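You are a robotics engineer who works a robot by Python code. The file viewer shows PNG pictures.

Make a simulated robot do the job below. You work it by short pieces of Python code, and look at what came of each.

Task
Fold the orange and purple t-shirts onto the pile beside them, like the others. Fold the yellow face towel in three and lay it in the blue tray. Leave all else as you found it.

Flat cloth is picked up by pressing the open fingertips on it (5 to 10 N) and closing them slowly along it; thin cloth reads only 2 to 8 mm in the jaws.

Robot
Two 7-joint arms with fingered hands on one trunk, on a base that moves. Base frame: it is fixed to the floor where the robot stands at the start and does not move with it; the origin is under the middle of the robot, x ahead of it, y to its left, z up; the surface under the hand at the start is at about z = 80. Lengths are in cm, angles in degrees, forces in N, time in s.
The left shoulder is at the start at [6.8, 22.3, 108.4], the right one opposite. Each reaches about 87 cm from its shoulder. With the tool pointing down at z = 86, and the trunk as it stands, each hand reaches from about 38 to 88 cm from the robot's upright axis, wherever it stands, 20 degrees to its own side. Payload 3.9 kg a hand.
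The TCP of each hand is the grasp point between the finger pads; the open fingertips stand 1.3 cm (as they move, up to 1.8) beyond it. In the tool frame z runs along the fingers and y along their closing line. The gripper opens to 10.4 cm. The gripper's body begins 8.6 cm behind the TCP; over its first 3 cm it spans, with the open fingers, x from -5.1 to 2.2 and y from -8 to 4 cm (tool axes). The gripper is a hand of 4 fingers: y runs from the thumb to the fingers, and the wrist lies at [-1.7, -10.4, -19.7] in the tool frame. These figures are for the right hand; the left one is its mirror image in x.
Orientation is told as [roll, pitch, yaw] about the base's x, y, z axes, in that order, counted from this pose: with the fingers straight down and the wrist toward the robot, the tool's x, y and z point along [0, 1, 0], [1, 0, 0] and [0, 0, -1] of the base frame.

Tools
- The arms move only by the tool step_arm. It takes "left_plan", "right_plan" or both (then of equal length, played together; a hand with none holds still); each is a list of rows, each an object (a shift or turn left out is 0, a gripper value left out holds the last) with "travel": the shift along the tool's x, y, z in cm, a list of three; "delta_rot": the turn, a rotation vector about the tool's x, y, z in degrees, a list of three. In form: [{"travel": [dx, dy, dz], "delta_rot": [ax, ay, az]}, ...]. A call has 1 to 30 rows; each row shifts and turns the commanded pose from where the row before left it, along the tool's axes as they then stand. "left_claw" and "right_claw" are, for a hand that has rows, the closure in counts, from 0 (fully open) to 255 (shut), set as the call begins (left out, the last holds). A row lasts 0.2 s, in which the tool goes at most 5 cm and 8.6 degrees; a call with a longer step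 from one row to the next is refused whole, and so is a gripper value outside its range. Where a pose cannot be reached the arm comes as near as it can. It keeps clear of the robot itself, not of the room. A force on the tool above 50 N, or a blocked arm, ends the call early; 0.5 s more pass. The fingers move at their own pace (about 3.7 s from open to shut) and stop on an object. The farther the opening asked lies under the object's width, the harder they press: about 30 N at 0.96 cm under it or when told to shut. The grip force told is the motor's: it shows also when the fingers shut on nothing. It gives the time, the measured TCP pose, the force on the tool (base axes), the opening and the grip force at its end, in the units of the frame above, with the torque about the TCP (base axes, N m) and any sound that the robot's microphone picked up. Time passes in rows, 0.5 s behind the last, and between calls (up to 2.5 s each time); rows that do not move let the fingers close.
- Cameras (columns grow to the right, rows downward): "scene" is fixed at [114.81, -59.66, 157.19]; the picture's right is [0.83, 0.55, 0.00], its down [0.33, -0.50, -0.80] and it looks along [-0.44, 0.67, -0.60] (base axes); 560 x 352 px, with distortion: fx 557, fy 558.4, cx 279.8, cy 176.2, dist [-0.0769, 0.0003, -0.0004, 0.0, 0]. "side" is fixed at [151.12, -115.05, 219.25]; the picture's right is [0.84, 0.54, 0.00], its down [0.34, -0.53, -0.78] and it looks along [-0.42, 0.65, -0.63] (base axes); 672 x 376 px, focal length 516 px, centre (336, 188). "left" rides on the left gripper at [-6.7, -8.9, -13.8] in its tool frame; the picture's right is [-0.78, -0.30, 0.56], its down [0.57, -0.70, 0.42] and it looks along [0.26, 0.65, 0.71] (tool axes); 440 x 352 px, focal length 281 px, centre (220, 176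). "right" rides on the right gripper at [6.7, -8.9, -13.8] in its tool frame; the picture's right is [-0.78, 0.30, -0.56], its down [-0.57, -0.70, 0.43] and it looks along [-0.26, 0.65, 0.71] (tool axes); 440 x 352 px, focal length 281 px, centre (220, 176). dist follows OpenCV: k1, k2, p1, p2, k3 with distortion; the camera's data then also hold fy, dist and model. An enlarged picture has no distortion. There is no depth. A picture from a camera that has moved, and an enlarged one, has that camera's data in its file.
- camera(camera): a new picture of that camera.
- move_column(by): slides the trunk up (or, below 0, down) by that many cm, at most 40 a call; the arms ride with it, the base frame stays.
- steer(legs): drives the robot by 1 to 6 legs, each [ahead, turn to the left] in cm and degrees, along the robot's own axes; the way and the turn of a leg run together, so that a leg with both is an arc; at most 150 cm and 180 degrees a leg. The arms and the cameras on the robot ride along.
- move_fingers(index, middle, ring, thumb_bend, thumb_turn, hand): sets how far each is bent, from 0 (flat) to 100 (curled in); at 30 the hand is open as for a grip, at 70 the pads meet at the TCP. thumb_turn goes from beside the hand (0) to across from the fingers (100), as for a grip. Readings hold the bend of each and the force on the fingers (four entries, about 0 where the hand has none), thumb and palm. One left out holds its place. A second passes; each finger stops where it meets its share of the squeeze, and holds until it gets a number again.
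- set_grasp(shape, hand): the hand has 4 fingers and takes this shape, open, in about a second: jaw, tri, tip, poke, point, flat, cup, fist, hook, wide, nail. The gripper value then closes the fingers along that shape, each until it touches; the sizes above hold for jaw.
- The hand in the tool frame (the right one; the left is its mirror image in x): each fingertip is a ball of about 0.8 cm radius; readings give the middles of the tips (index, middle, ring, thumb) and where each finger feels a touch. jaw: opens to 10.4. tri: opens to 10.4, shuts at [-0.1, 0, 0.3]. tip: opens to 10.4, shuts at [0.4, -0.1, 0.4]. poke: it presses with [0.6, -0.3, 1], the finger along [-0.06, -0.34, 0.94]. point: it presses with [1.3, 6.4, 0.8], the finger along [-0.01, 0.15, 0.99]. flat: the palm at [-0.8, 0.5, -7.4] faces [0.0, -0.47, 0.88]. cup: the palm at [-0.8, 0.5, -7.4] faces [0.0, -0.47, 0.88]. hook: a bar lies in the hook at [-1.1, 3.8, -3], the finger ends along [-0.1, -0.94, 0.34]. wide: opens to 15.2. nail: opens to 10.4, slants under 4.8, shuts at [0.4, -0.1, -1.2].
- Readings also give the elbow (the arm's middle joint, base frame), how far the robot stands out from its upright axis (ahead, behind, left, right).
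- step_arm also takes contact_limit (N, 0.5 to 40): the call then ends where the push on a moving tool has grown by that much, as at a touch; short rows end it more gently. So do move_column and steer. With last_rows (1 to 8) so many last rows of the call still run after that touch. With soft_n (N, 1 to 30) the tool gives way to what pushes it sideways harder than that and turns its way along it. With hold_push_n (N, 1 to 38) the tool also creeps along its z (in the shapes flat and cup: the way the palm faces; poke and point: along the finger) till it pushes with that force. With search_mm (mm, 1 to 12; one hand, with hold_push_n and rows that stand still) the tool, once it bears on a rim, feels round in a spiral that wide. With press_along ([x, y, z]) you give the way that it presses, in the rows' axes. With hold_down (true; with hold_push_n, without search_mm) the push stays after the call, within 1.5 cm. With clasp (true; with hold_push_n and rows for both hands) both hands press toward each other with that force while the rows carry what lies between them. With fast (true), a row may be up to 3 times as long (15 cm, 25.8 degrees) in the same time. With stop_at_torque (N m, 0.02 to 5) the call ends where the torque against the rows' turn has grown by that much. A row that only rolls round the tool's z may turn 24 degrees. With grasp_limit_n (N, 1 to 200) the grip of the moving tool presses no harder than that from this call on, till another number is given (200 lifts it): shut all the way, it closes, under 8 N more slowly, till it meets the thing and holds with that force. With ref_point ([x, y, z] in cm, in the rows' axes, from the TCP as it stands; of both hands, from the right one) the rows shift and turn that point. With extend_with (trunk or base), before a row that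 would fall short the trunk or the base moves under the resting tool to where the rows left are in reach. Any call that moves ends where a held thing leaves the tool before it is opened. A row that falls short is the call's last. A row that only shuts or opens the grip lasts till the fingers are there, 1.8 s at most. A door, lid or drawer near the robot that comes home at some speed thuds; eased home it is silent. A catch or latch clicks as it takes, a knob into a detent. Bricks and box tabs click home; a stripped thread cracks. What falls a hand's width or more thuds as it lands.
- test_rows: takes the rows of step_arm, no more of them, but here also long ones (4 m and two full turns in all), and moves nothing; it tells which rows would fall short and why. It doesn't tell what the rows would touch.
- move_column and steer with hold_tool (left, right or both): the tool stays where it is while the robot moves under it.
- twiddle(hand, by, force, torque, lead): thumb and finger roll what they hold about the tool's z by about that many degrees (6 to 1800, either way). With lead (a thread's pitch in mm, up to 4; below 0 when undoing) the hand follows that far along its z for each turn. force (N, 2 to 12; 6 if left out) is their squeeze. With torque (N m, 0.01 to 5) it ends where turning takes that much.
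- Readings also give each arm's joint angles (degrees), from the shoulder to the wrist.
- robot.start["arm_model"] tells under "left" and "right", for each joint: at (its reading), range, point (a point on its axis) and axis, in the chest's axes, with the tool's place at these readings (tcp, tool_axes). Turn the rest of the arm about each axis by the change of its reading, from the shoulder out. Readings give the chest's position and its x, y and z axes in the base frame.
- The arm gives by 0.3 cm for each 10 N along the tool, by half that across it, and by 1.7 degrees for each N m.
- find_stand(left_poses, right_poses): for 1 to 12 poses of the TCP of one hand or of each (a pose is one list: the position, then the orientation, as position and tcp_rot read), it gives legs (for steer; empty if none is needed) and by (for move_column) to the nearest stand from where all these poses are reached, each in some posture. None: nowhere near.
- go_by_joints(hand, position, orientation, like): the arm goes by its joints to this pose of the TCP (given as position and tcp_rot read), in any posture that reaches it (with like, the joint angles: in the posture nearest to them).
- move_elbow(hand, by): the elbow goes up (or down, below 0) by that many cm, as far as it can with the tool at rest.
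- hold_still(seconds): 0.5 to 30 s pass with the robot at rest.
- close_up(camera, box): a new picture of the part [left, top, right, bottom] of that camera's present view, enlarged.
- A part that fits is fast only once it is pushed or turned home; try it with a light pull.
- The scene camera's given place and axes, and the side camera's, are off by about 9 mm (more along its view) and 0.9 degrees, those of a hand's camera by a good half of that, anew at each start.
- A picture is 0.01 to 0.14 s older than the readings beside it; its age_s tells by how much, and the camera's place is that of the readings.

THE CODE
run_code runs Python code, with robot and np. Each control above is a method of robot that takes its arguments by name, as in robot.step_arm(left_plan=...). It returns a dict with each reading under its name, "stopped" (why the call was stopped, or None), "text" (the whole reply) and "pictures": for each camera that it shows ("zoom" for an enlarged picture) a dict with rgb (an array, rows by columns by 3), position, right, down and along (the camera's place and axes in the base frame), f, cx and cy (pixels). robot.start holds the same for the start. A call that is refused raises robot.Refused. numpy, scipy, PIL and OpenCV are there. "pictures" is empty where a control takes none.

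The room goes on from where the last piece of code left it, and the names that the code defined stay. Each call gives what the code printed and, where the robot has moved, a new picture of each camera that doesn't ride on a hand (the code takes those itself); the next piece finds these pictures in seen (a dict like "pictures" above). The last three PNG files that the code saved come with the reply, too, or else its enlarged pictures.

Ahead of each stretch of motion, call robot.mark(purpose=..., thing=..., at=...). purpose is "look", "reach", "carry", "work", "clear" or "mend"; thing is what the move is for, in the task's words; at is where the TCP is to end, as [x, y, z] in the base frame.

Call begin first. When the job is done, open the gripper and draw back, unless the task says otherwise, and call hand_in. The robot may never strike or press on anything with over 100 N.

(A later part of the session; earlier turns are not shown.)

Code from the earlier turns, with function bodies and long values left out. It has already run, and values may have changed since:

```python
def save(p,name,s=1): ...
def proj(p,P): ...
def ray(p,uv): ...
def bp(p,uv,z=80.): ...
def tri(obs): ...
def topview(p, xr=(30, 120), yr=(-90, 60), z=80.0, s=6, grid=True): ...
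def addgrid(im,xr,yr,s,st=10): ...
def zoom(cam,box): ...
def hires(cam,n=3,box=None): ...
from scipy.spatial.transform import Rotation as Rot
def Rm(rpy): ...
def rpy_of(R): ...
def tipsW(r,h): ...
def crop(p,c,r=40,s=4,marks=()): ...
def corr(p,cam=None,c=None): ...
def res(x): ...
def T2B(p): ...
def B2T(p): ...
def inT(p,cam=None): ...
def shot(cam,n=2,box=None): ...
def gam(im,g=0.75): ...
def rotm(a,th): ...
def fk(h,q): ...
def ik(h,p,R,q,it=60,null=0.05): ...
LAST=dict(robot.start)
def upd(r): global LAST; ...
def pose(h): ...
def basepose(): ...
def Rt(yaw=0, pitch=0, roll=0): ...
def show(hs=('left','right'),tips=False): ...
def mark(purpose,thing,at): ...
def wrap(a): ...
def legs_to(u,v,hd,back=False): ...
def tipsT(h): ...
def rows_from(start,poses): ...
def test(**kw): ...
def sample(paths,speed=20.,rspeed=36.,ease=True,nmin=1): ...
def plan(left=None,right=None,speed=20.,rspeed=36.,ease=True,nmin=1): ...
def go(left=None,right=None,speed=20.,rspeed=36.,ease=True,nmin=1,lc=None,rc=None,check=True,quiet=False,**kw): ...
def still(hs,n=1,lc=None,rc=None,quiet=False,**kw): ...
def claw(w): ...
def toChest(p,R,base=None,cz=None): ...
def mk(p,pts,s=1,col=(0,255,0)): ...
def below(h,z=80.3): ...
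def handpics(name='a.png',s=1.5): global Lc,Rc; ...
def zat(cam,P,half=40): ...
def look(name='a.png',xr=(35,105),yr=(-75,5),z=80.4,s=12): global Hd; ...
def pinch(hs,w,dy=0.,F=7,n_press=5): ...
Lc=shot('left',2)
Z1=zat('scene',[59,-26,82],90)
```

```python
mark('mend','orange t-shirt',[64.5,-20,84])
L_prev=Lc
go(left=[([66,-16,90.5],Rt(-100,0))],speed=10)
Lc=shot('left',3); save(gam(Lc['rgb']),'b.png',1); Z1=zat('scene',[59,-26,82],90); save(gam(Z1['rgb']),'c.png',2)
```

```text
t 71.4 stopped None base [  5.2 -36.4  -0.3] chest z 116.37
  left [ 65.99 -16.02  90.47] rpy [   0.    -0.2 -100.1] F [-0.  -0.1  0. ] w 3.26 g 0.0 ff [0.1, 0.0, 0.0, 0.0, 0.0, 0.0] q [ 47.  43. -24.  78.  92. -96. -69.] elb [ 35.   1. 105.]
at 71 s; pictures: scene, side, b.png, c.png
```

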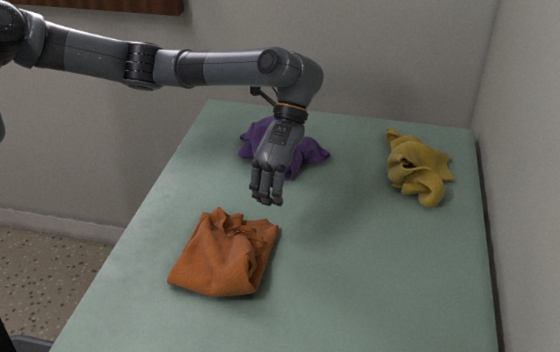

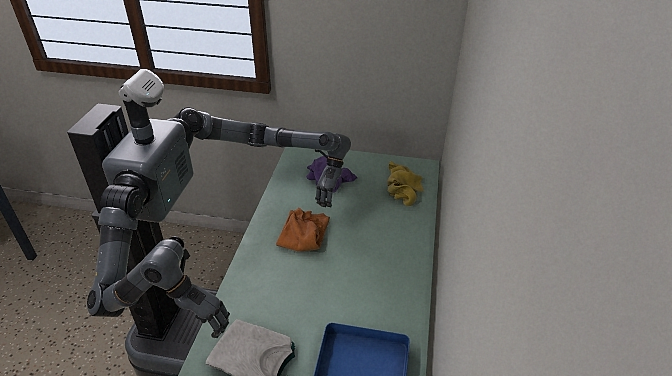

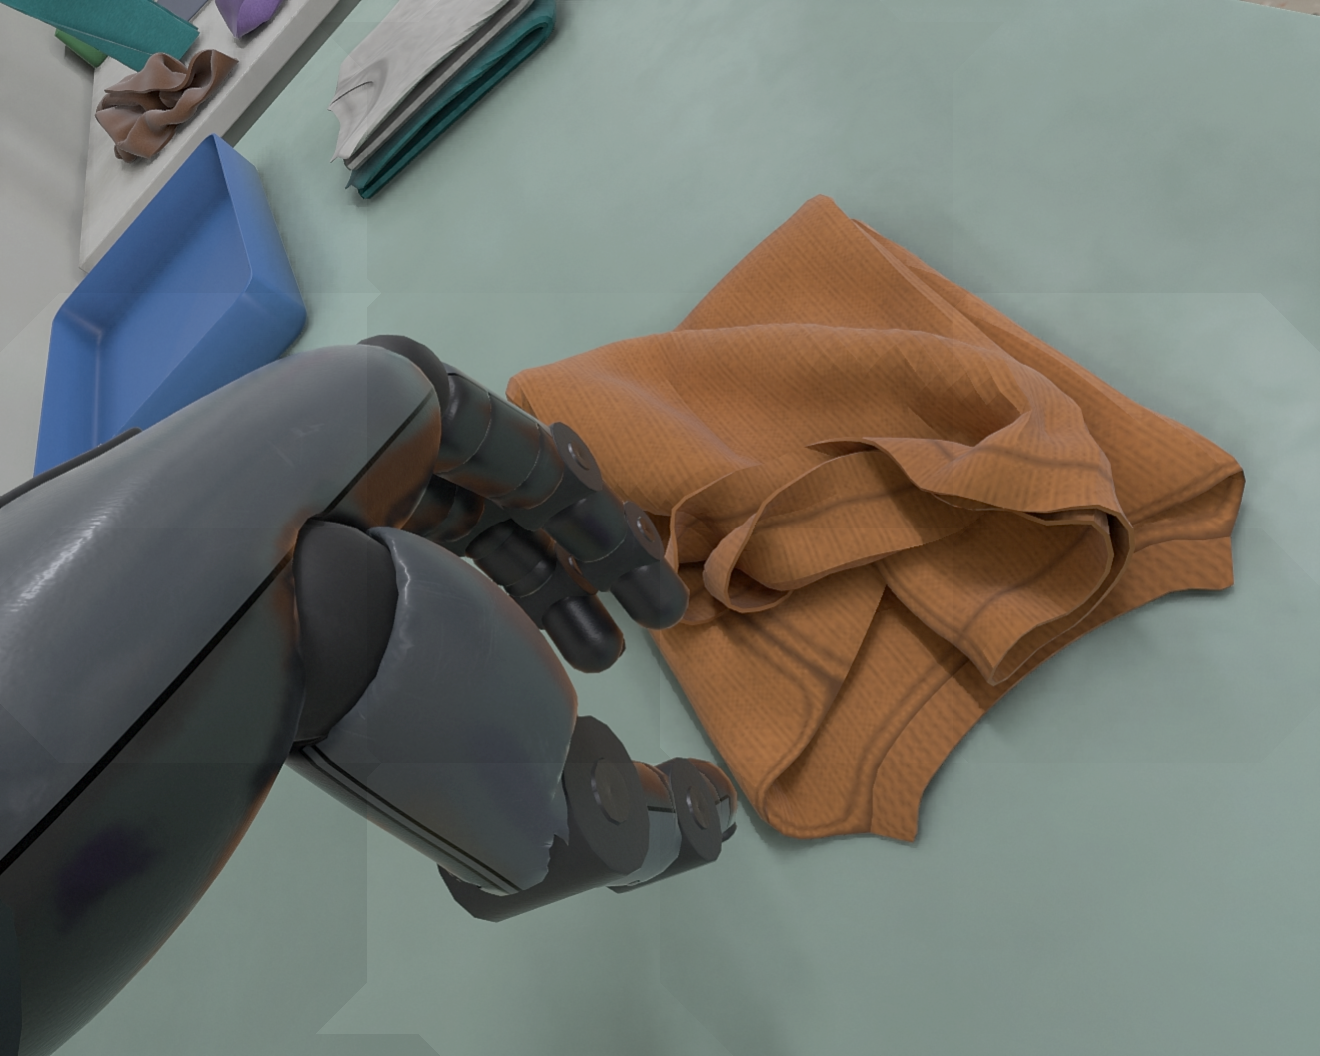

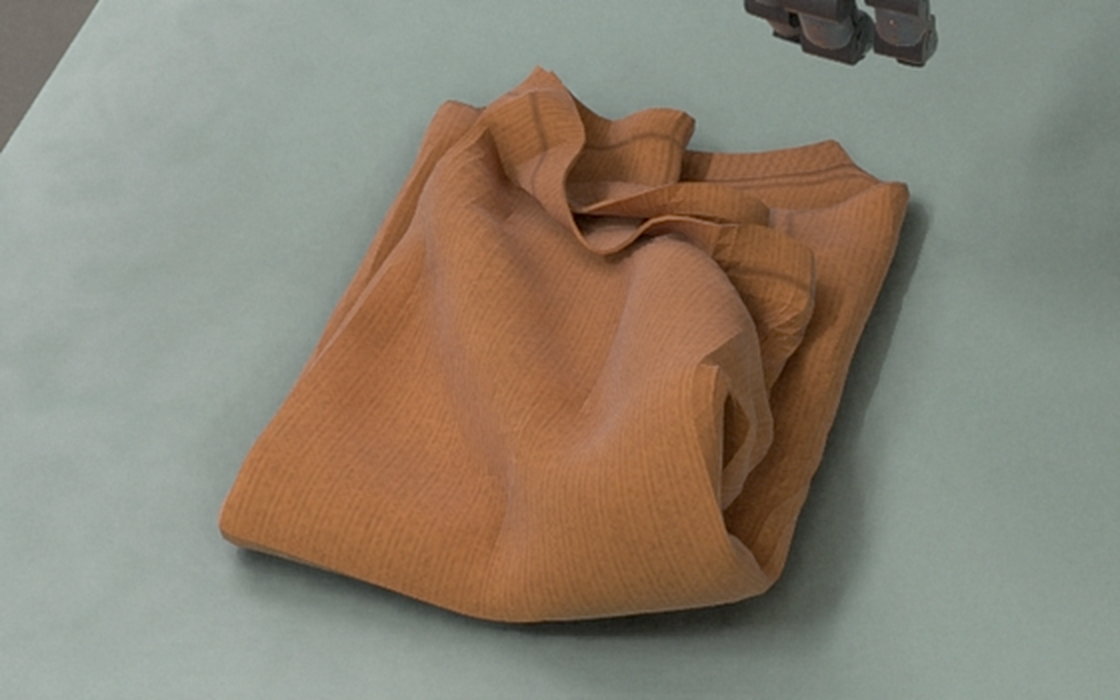

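```python
def tri_curve(pa,uv,pb,poly):
    poly=np.array(poly,float); best=None
    for i in range(len(poly)-1):
        for s in np.linspace(0,1,15):
            q=poly[i]*(1-s)+poly[i+1]*s; X,e=tri([(pa,uv),(pb,q)])
            if best is None or e[0]<best[1]: best=(X,e[0],q)
    return np.round(best[0],1),round(best[1],2),np.round(best[2])
outer=[(810,447),(750,468),(705,488),(678,505),(672,560),(665,600),(690,622),(725,612)]
inner=[(875,450),(825,460),(770,500),(745,535),(722,590),(745,610),(790,600)]
for uv in [(610,252),(650,220),(720,228),(770,228),(800,245),(812,280),(800,330)]: print(uv,tri_curve(Z1,np.array(uv)/2,Lc,outer))
for uv in [(680,184),(730,186),(768,208)]: print(uv,tri_curve(Z1,np.array(uv)/2,Lc,inner))
print('peak',tri([(Z1,np.array((708,365))/2),(Lc,(510,385))]))
print('nearflap tip',tri([(Z1,np.array((692,118))/2),(Lc,(995,683))]))
print('near corner',tri([(Z1,np.array((540,68))/2),(Lc,(1130,525))]))
print('collar tip',tri([(Z1,np.array((833,141))/2),(Lc,(917,841))]))
print('fold near',tri([(Z1,np.array((222,525))/2),(Lc,(820,197))]))
```

```text
(610, 252) (array([ 60. , -23.9,  84.3]), 0.0, array([793., 453.]))
(650, 220) (array([ 61.3, -23.6,  85.5]), 0.02, array([750., 468.]))
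(720, 228) (array([ 63.6, -24. ,  86. ]), 0.01, array([680., 504.]))
(770, 228) (array([ 64.9, -23.1,  85.5]), 0.01, array([672., 560.]))
(800, 245) (array([ 65.5, -21.9,  83.8]), 0.01, array([702., 618.]))
(812, 280) (array([ 66.1, -22.7,  83.2]), 0.0, array([690., 622.]))
(800, 330) (array([ 66.2, -24.6,  82.9]), 0.0, array([667., 589.]))
(680, 184) (array([ 61.7, -21.9,  85.6]), 0.01, array([765., 508.]))
(730, 186) (array([ 63.2, -21.5,  85.5]), 0.0, array([737., 555.]))
(768, 208) (array([ 64.3, -20.8,  84.2]), 0.0, array([745., 610.]))
peak (array([ 65.37, -31.83,  88.28]), [0.0362693229085466, 0.0362693229085427])
nearflap tip (array([ 60.37, -15.16,  82.33]), [0.13377900691972439, 0.1337790069197204])
near corner (array([ 55.39, -15.39,  83.71]), [0.23467982817053493, 0.23467982817054495])
collar tip (array([ 64.77, -13.83,  81.02]), [0.0680529656941693, 0.06805296569414693])
fold near (array([ 51.65, -35.14,  81.99]), [0.20149814131310728, 0.2014981413131061])
at 71 s; pictures: none, as the robot has not moved
```

```python
mark('mend','orange t-shirt',[65.4,-15.8,84])
go(left=[([64.6,-21.8,88.8],Rt(-92)),([64.2,-22.6,85.2],Rt(-90))],speed=8,lc=claw(4.2),quiet=True)
still(('left',),n=1,lc=255)
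save(gam(zat('scene',[59,-26,82],90)['rgb']),'a.png',2)
go(left=[([64.8,-19,85.3],Rt(-90,-12)),([65.2,-16,84.6],Rt(-90,-24))],speed=6)
Lc=shot('left',2); save(gam(Lc['rgb']),'b.png',1); Z1=zat('scene',[59,-26,82],90); save(gam(Z1['rgb']),'c.png',2)
```

```text
t 75.8 stopped None base [  5.2 -36.4  -0.3] chest z 116.27
  left [ 64.23 -22.61  85.12] rpy [  0.1   0.3 -90.2] F [0.2 0.1 0.1] w 0.0 g 29.7 ff [0.0, 0.1, 0.0, 0.0, 0.0, 0.0] q [ 40.  40. -29.  88.  84. -83. -54.] elb [ 33.   0. 101.]
     tips [[-0.72, 0.07, 0.41], [1.05, 0.01, 0.4], [2.86, -0.01, -0.02], [0.19, -0.75, 0.21]] [71.0, 72.0, 72.0, 71.0, 100.0]
t 77.9 stopped None base [  5.2 -36.4  -0.3] chest z 116.27
  left [ 65.17 -15.95  84.72] rpy [  0.1 -24.  -90.1] F [0.  0.9 0.5] w 0.0 g 30.0 ff [0.0, 0.1, 0.1, 0.0, 0.0, 0.0] q [ 35.  39. -14.  70. 104. -88. -78.] elb [ 32.   1. 100.]
at 78 s; pictures: scene, side, a.png, b.png, c.png
```

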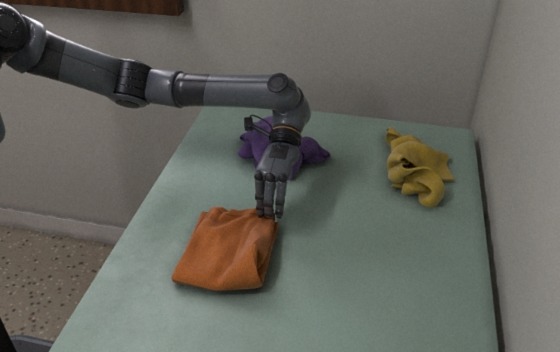

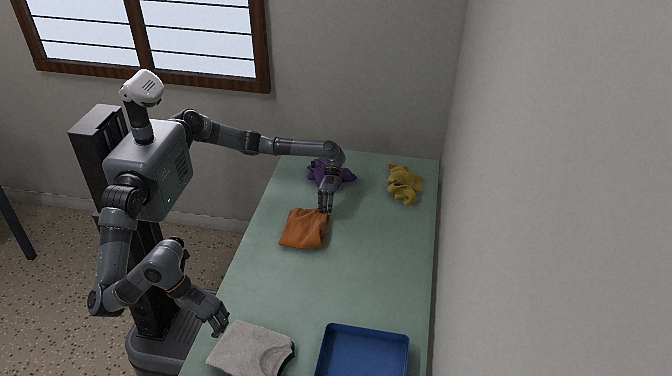

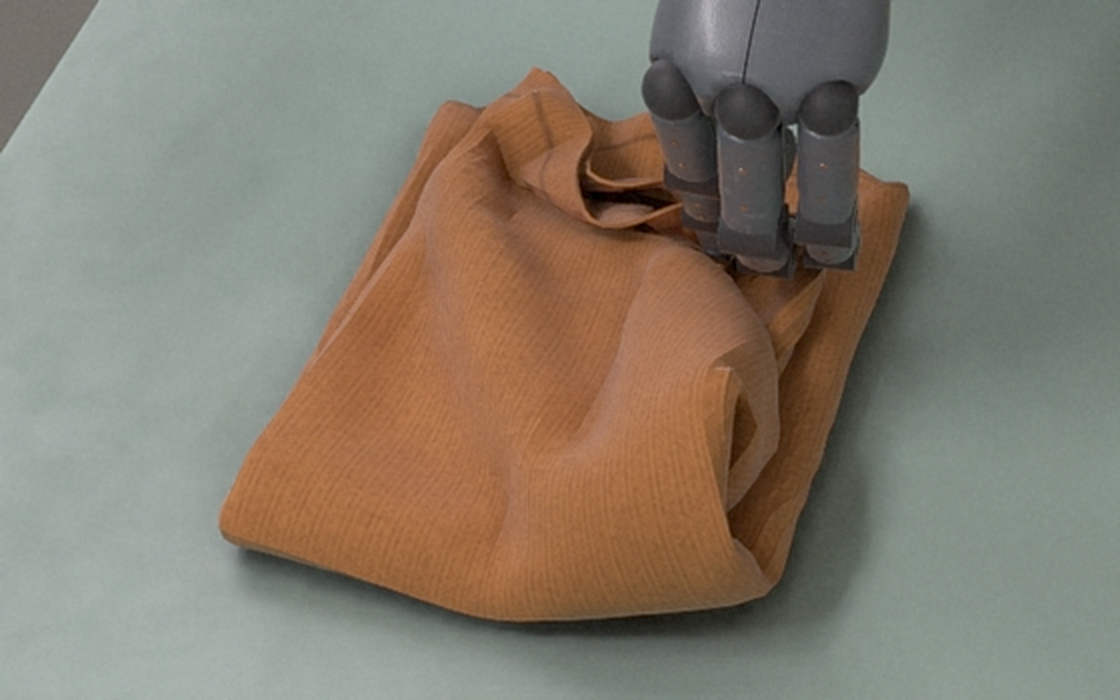

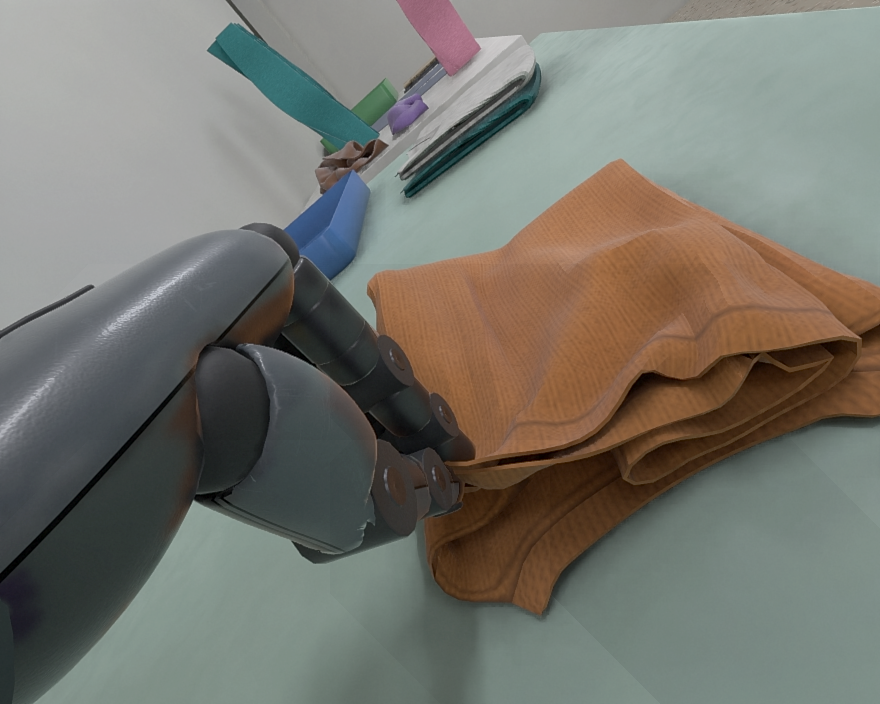

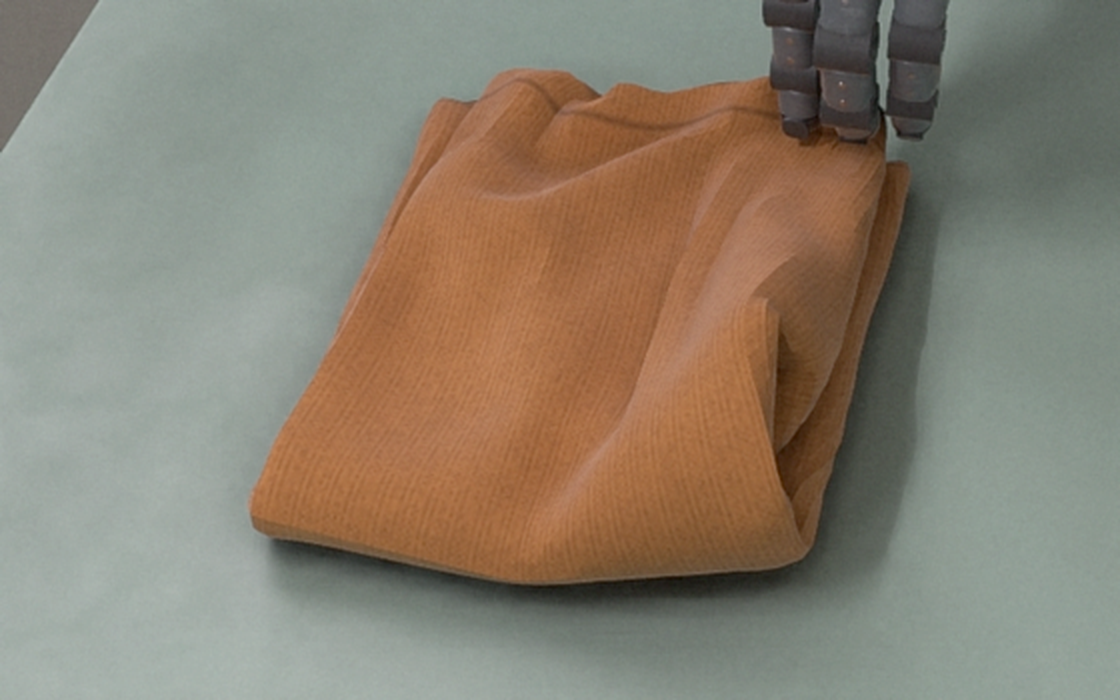

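```python
print('peak',tri([(Z1,np.array((762,297))/2),(Lc,(372,283))]))
print('fold near',tri([(Z1,np.array((253,500))/2),(Lc,(617,160))]))
print('collar tip',bp(Lc,(541,613),80.8), 'shoulder',bp(Lc,(440,585),81))
for uv in [(255,528),(530,582),(805,562),(908,168),(437,100)]: print(uv,np.round(bp(Z1,np.array(uv)/2,81),1))
test(right=[([60,-50,97],Rt(40)),([63.8,-26,92],Rt(75)),([63.8,-24.5,83.3],Rt(75)),([63.8,-38,82.6],Rt(75))])
```

```text
peak (array([ 66.04, -28.15,  87.59]), [0.08556561172837884, 0.0855656117283678])
fold near (array([ 52.55, -34.69,  82.74]), [0.2391555312939446, 0.23915553129395664])
collar tip [ 64.55 -12.9   80.8 ] shoulder [ 67.94 -15.63  81.  ]
(255, 528) [ 52.  -34.2  81. ]
(530, 582) [ 60.5 -34.4  81. ]
(805, 562) [ 68.1 -32.   81. ]
(908, 168) [ 67.4 -14.6  81. ]
(437, 100) [ 51.1 -14.6  81. ]
every row is in reach
right fingertips at the last pose, as now bent (base frame): [[72.1, -9.1, 82.1], [74.1, -8.9, 82.1], [76.2, -8.6, 82.5], [73.6, -14.3, 82.2]]
at 78 s; pictures: scene, side
```

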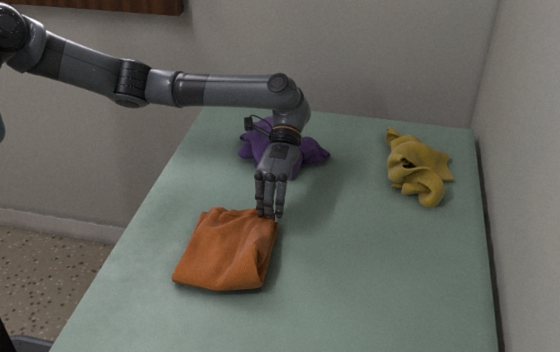

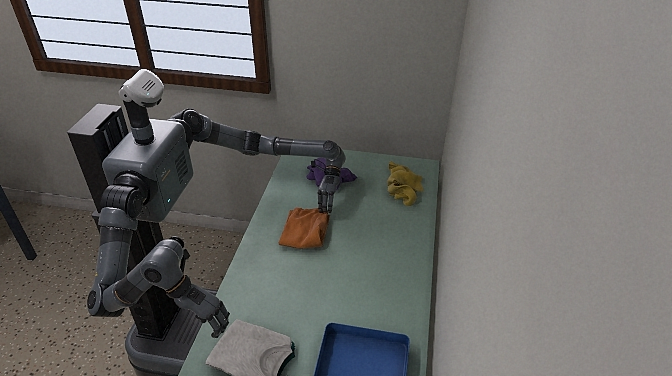

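```python
mark('mend','orange t-shirt',[64.3,-38,83])
go(right=[([58,-52,98],Rt(40)),([64.3,-27,93],Rt(75)),([64.3,-23.6,87.5],Rt(78))],rc=255,quiet=True)
go(right=[([64.3,-24,84],Rt(78)),([64.3,-27,82.8],Rt(78)),([64.3,-36,82.4],Rt(76)),([64.3,-40,86],Rt(72))],speed=8)
Lc=shot('left',2); Rc=shot('right',2); save(np.hstack([gam(Lc['rgb']),gam(Rc['rgb'])]),'b.png',.8); Z1=zat('side',[59,-26,82],50); save(gam(Z1['rgb']),'c.png',2)
```

```text
t 85.8 stopped None base [  5.2 -36.4  -0.3] chest z 116.31
  right [ 64.33 -40.01  85.82] rpy [-0.1 -0.6 72.4] F [ 0.2 -0.1 -0.1] w 0.0 g 3.3 ff [0.0, 0.1, 0.1, 0.0, 0.1, 0.1] q [ 42.  33. -39.  96.  68. -70. -24.] elb [ 34. -71. 100.]
at 86 s; pictures: scene, side, b.png, c.png
```

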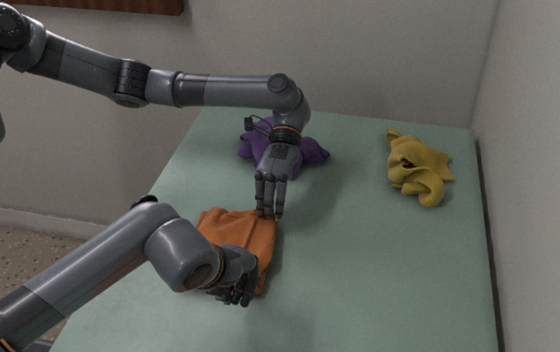

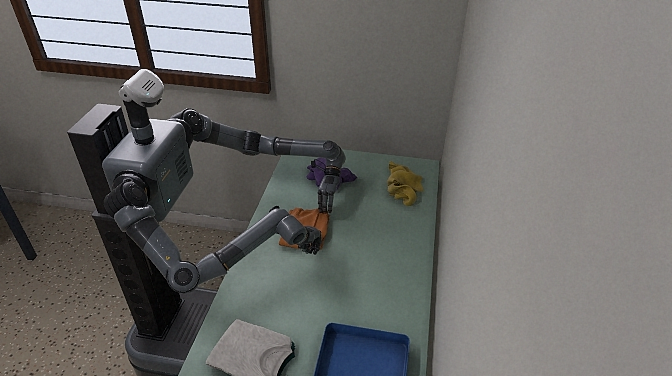

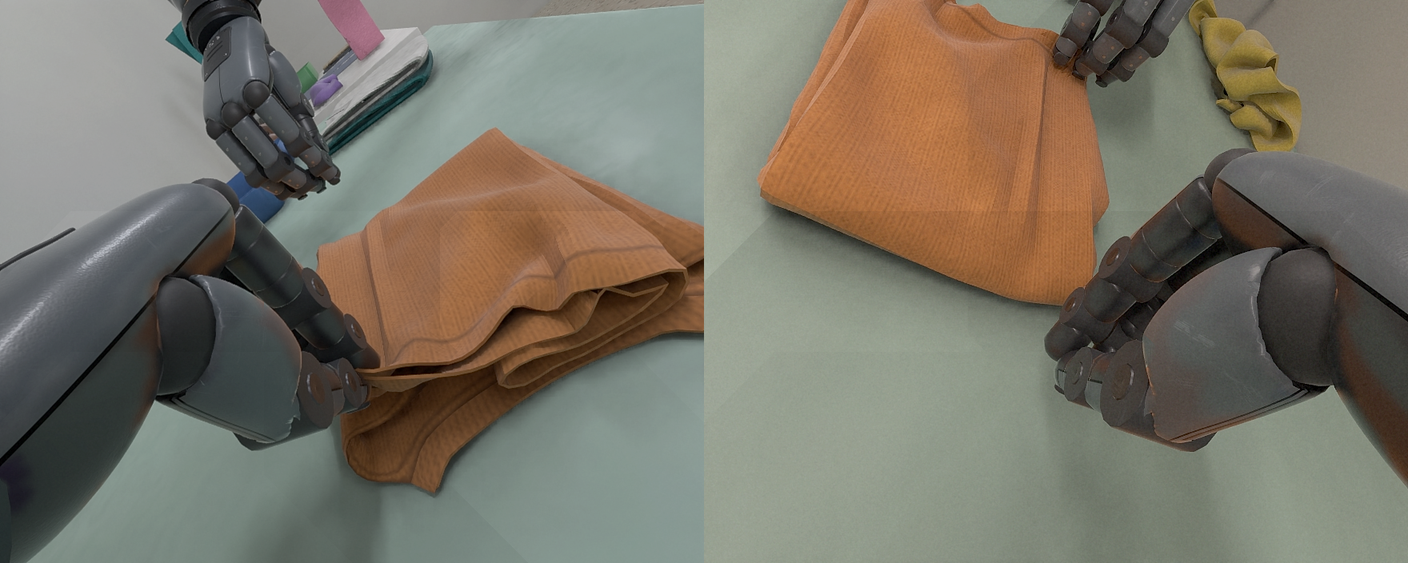

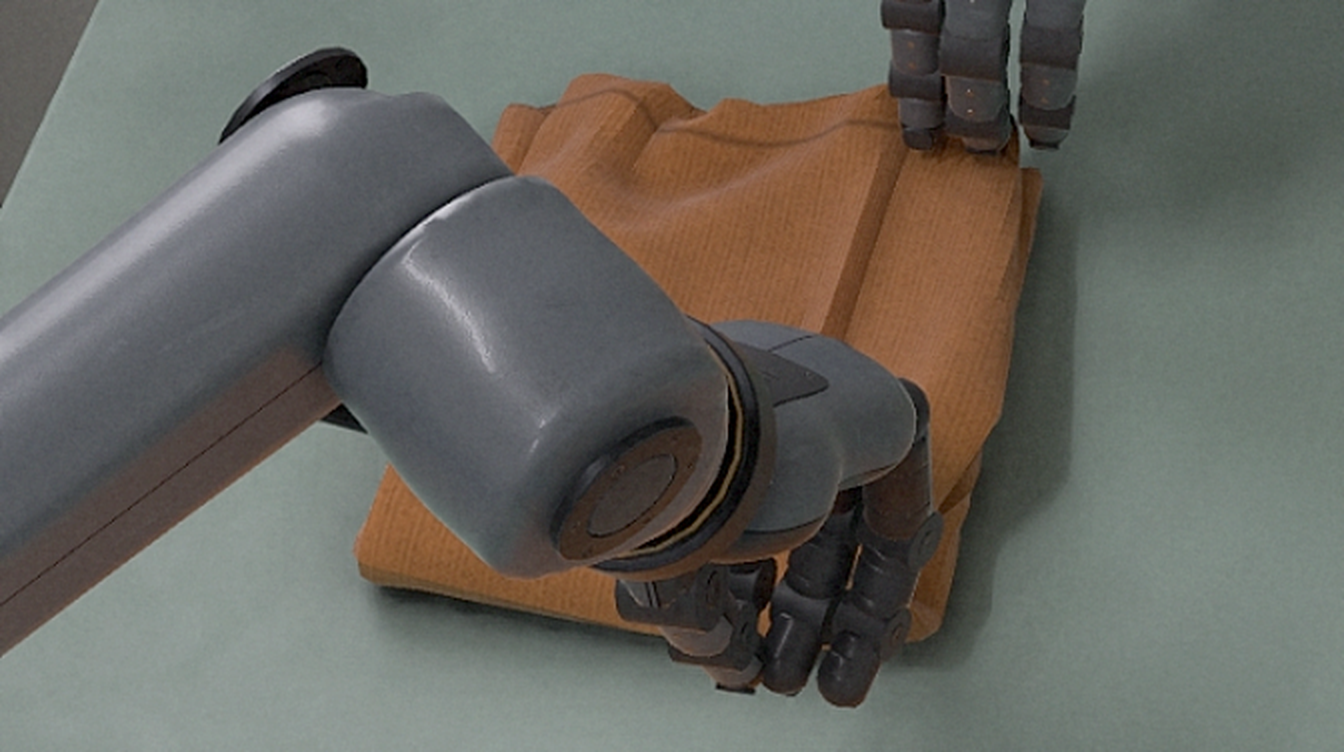

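```python
mark('clear','orange t-shirt',[64,-13,90])
go(left=[([65.2,-15.0,84.6],Rt(-90,-14))],right=[([63,-45,89],Rt(62))],nmin=4,ease=False,lc=claw(3),rc=claw(4.5),quiet=True)
mark('reach','orange t-shirt',[59.3,-25.2,82.6])
go(left=[([65,-12.5,86.5],Rt(-90,-6)),([62.5,-16,91],Rt(-90,0))],right=[([60,-54,94],Rt(40)),([58,-62,95],Rt(20))],speed=14,quiet=True)
go(left=[([60,-23.5,89],Rt(-90)),([59.2,-25.2,86.5],Rt(-90))],lc=claw(9.5),speed=7,nmin=10)
Lc=shot('left',1); save(mk(Lc,below('left',82),2),'b.png'); look(xr=(42,80),yr=(-50,-5),s=20,z=81.3)
```

```text
t 91.5 stopped None base [  5.2 -36.4  -0.3] chest z 116.46
  left [ 59.19 -25.29  86.6 ] rpy [ -0.2  -0.1 -90.1] F [ 0.2 -0.2 -0.1] w 9.36 g 0.1 ff [0.0, 0.1, 0.0, 0.0, 0.0, 0.0] q [ 34.  43. -29. 103.  83. -82. -45.] elb [ 31.   2. 100.]
at 92 s; pictures: scene, side, b.png, a.png
```

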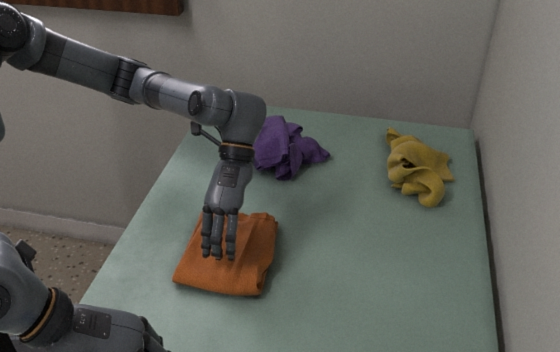

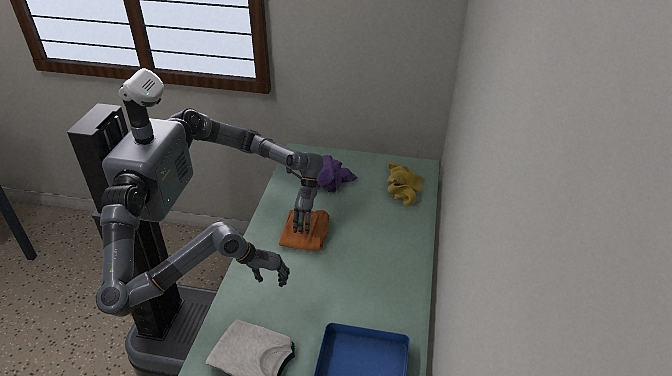

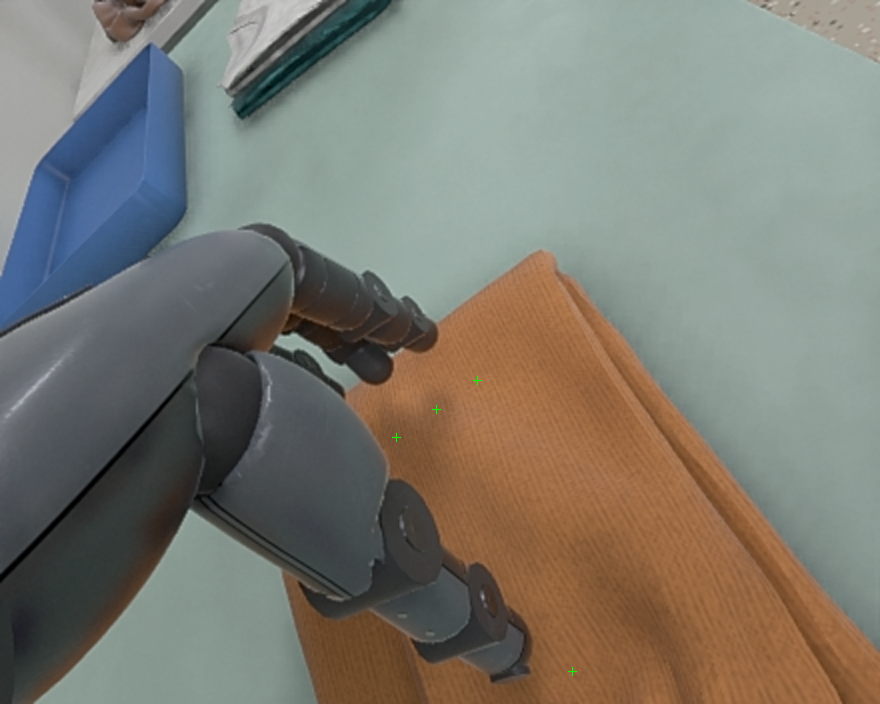

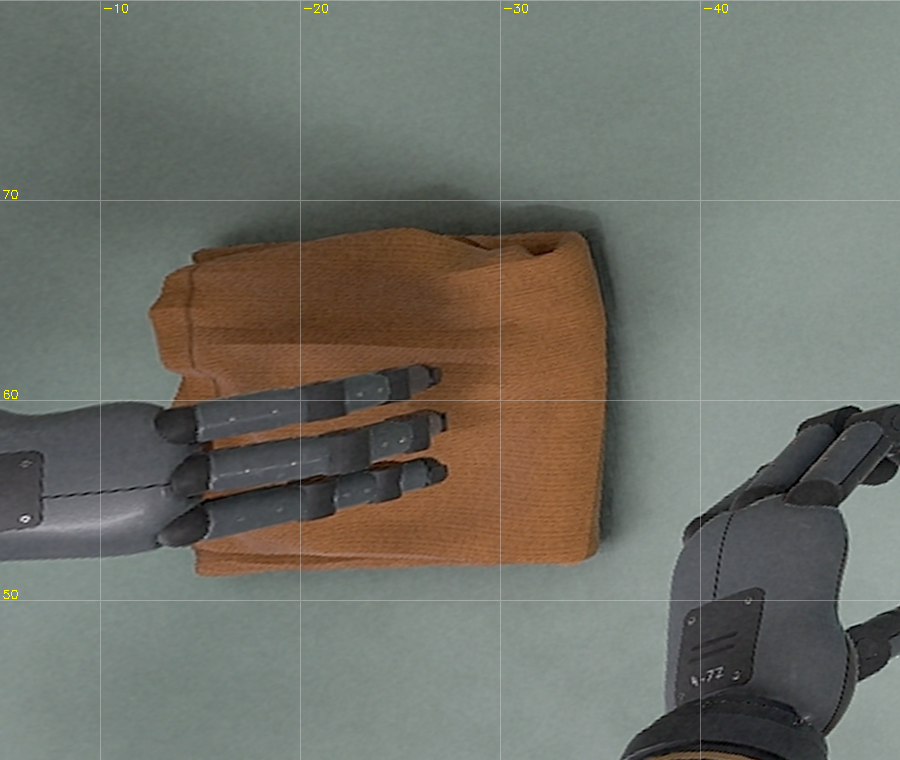

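```python
go(left=[([59.2,-24.8,83.2],Rt(-90))],speed=8,quiet=True)
still(('left',),n=5,hold_push_n=4)
z=pose('left')[0][2]
mark('work','orange t-shirt',[59.5,-33,z])
go(left=[([59.5,-33,z],Rt(-15))],rspeed=30,hold_push_n=4)
look(xr=(42,85),yr=(-55,-10),s=20,z=81.3); Lc=shot('left',1); save(gam(Lc['rgb']),'b.png',2)
```

```text
t 93.8 stopped None base [  5.2 -36.4  -0.3] chest z 116.46
  left [ 59.23 -24.78  82.61] rpy [  0.3  -0.1 -90.1] F [0.4 0.2 2.3] w 9.38 g 0.0 ff [0.1, 0.1, 0.1, 0.0, 0.0, 0.0] q [ 31.  42. -31. 100.  81. -78. -50.] elb [30.  2. 99.]
     tips [[-1.14, 5.5, 0.38], [1.09, 5.48, 0.38], [3.42, 5.49, 0.03], [-0.02, -5.56, 0.19]] [33.0, 33.0, 34.0, 34.0, 98.0]
t 97.1 stopped None base [  5.2 -36.4  -0.3] chest z 116.46
  left [ 59.5  -32.99  82.34] rpy [  0.2   0.  -15. ] F [0.2 1.2 4.1] w 8.7 g 0.1 ff [0.1, 0.0, 0.0, 0.0, 0.0, 0.0] q [ 21.  22. -42. 111.   8. -79.  39.] elb [25. -6. 92.]
at 98 s; pictures: scene, side, a.png, b.png
```

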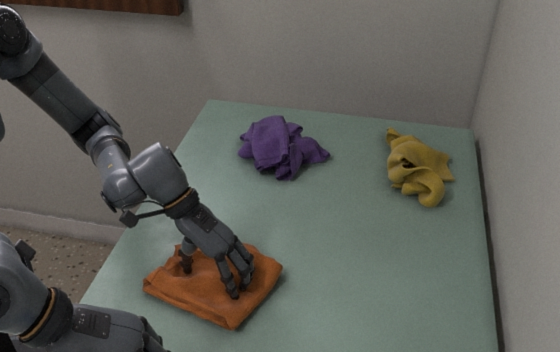

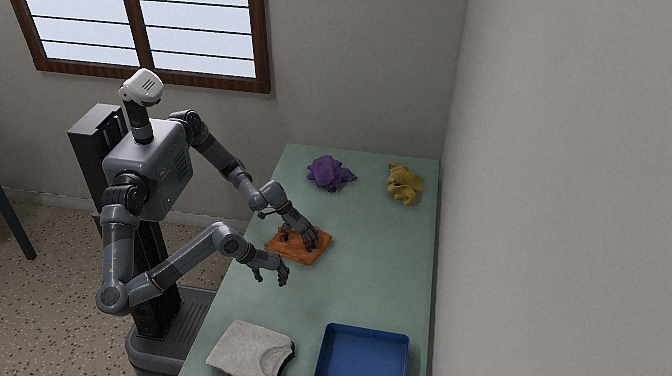

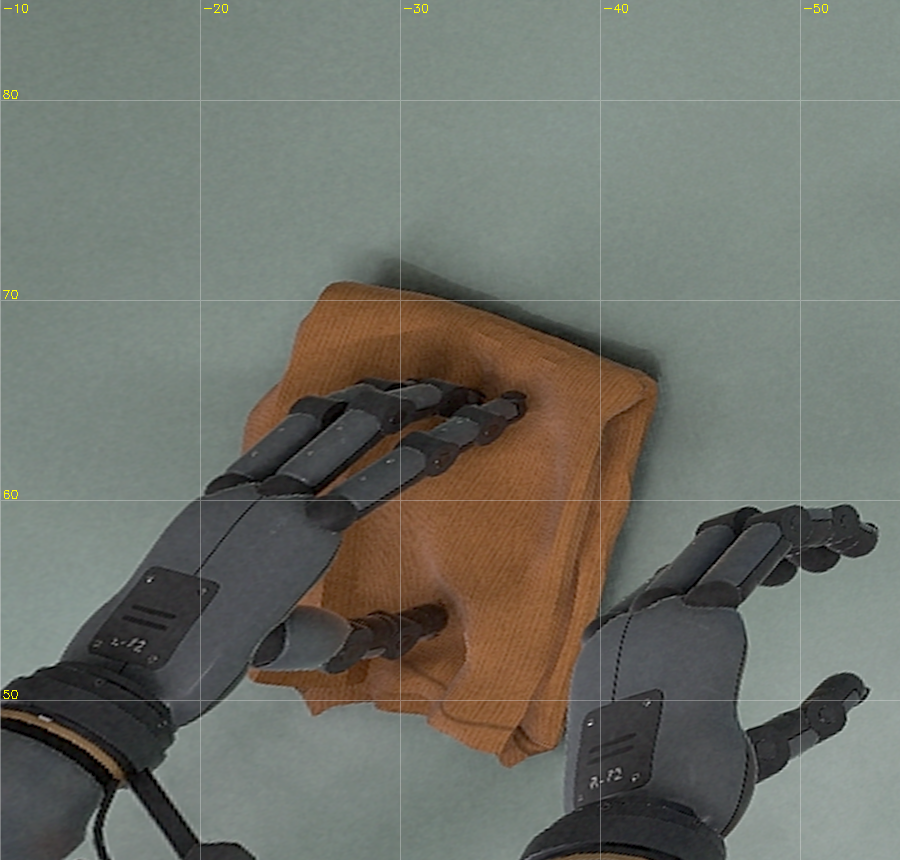

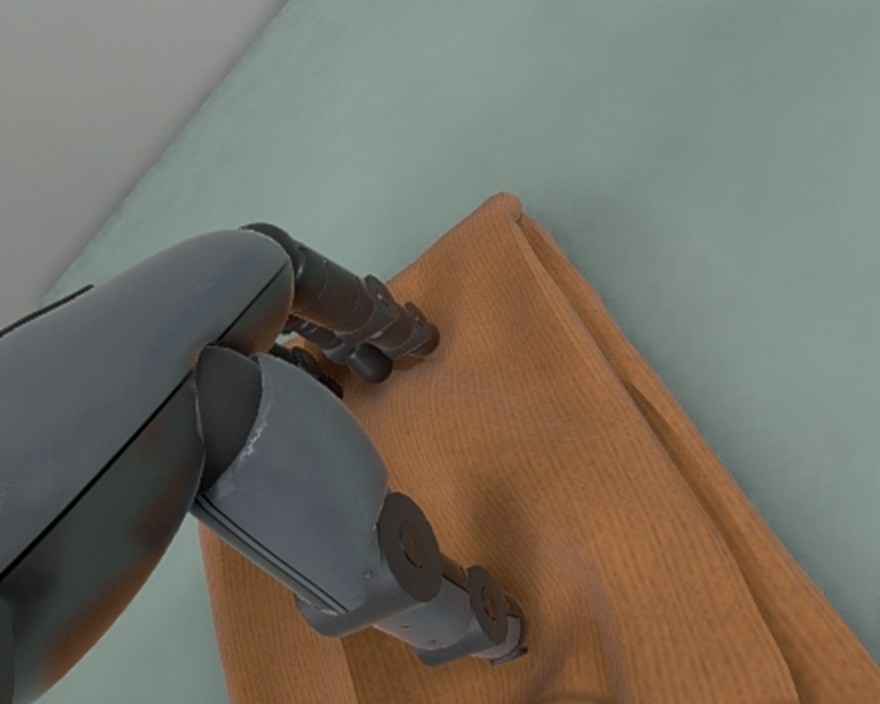

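```python
def pair(c,psi,z,half=5.8,toe=22,pitch=0,roll=7,dzl=0.6):
    a=np.radians(psi); lat=np.array([-np.sin(a),np.cos(a)]); c=np.array(c[:2],float)
    Z=Rot.from_euler('z',psi,degrees=True).as_matrix(); Y=Rot.from_euler('y',pitch,degrees=True).as_matrix()
    return (np.r_[c+half*lat,z+dzl],Z@Y@Rm([-roll,0,-toe])),(np.r_[c-half*lat,z],Z@Y@Rm([roll,0,toe]))
def seq(ps): return dict(left=[p[0] for p in ps],right=[p[1] for p in ps])
def ax(c,psi,d): return np.array(c[:2],float)+d*np.array([np.cos(np.radians(psi)),np.sin(np.radians(psi))])
C=ax([68.7,-35.1],-17,-0.9)
for toe,roll in ((22,7),(26,7),(18,10)):
    print(toe,roll)
    test(**seq([pair(C,-17,89,toe=toe,roll=roll,half=9),pair(C,-17,82,toe=toe,roll=roll,pitch=10),pair(C,-17,105,toe=toe,roll=roll,pitch=-10)]))
```

```text
22 7
every row is in reach
left fingertips at the last pose, as now bent (base frame): [[80.2, -3.9, 105.8], [81.2, -1.7, 105.8], [81.7, 0.5, 106.0], [70.6, 0.3, 104.2]]
right fingertips at the last pose, as now bent (base frame): [[78.6, -10.6, 105.0], [79.6, -12.4, 105.0], [80.5, -14.3, 105.3], [73.7, -14.2, 104.2]]
26 7
every row is in reach
left fingertips at the last pose, as now bent (base frame): [[80.0, -4.2, 105.7], [81.1, -2.1, 105.8], [81.8, 0.1, 106.0], [70.7, 0.6, 104.3]]
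right fingertips at the last pose, as now bent (base frame): [[78.5, -10.4, 105.0], [79.6, -12.2, 105.0], [80.6, -14.1, 105.3], [73.8, -14.4, 104.2]]
18 10
every row is in reach
left fingertips at the last pose, as now bent (base frame): [[80.3, -3.5, 105.9], [81.2, -1.4, 105.7], [81.6, 0.9, 105.8], [70.5, -0.1, 104.2]]
right fingertips at the last pose, as now bent (base frame): [[78.8, -10.7, 105.1], [79.6, -12.6, 104.9], [80.4, -14.6, 105.1], [73.6, -14.0, 104.2]]
at 98 s; pictures: scene, side
```

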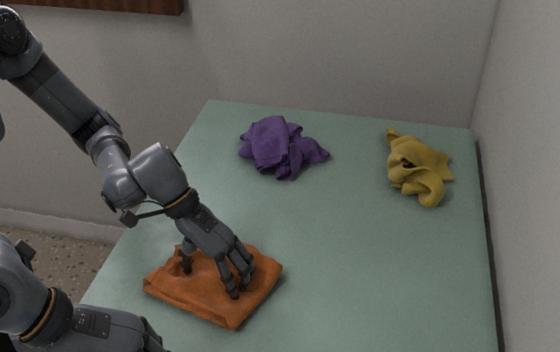

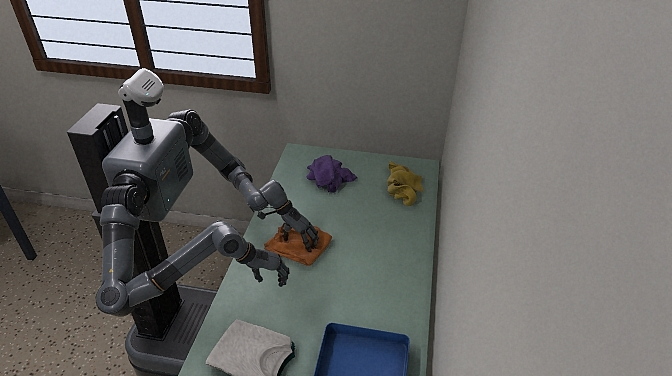

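```python
def virt(pr,base):
    p,R=toChest(pr[0],pr[1],base); u,v,hd=basepose(); Z=Rot.from_euler('z',hd,degrees=True).as_matrix()
    return Z@p+[u,v,LAST['chest position'][2]],Z@R
def vseq(ps,base): return dict(left=[virt(p[0],base) for p in ps],right=[virt(p[1],base) for p in ps])
PF=np.array([47.0,-79.6]); PSI=-11.5
for hd in (-30,-40):
    test(**vseq([pair(ax(PF,PSI,23),PSI,105,toe=20,pitch=-20),pair(ax(PF,PSI,2),PSI,87,toe=20,pitch=-20)],(5.2,-36.4,hd)))
mark('reach','orange t-shirt',[*C,82])
pl,Rl=pose('left'); pr,Rr=pose('right')
go(left=[(pl+[0,0,4.5],Rl)],speed=12,quiet=True)
go(**seq([pair(C,-17,88.5,half=9,toe=20,pitch=5),pair(C,-17,85,toe=20,pitch=10)]),lc=claw(3.2),rc=claw(3.2),nmin=10)
Lc=shot('left',1); Rc=shot('right',1)
save(np.hstack([mk(Lc,below('left',81),1.5),mk(Rc,below('right',81),1.5)]),'b.png')
look(xr=(42,85),yr=(-55,-10),s=20,z=81.0)
for h in ('left','right'): print(np.round(tipsT(h),1))
```

```text
every row is in reach
left fingertips at the last pose, as now bent (base frame): [[81.4, -19.5, 88.6], [80.8, -17.3, 88.8], [79.9, -15.1, 89.2], [71.5, -21.7, 85.5]]
right fingertips at the last pose, as now bent (base frame): [[84.1, -26.0, 87.5], [85.9, -27.0, 87.6], [87.7, -28.1, 88.0], [82.1, -31.6, 85.7]]
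right hand would fall short: row 1 (row 1: the arm is stretched; short by 0.8 cm and 1.0 degrees; another posture of the arm reaches the last pose; with extend_with the robot looks for a place from which the rows are in reach)
left fingertips at the last pose, as now bent (base frame): [[78.3, -8.8, 88.6], [77.4, -6.6, 88.8], [76.1, -4.7, 89.1], [69.0, -12.7, 85.5]]
right fingertips at the last pose, as now bent (base frame): [[82.0, -14.7, 87.4], [84.0, -15.4, 87.5], [85.9, -16.2, 87.9], [81.1, -20.5, 85.7]]
t 102.4 stopped None base [  5.2 -36.4  -0.3] chest z 116.46
  left [ 69.57 -29.29  85.53] rpy [-10.2   9.4 -37.2] F [0.4 0.3 0.9] w 3.14 g 0.1 ff [0.0, 0.0, 0.1, 0.0, 0.0, 0.0] q [ 42.  23. -28.  82.  49. -80.   4.] elb [35. -8. 99.]
  right [ 66.04 -40.38  84.95] rpy [10.4  9.6  3.6] F [ 0.5  0.7 -0.4] w 3.28 g 0.0 ff [0.1, 0.0, 0.0, 0.1, 0.0, 0.0] q [ 39.  27. -42.  97.  32. -80.  54.] elb [ 33. -68.  98.]
[[ 70.8 -31.5  85. ]
 [ 72.  -29.8  84.5]
 [ 73.3 -28.1  84.6]
 [ 67.5 -27.9  85.7]]
[[ 68.3 -39.3  84.3]
 [ 68.4 -41.3  83.9]
 [ 68.5 -43.4  84.1]
 [ 63.7 -40.4  85. ]]
at 102 s; pictures: scene, side, b.png, a.png
```

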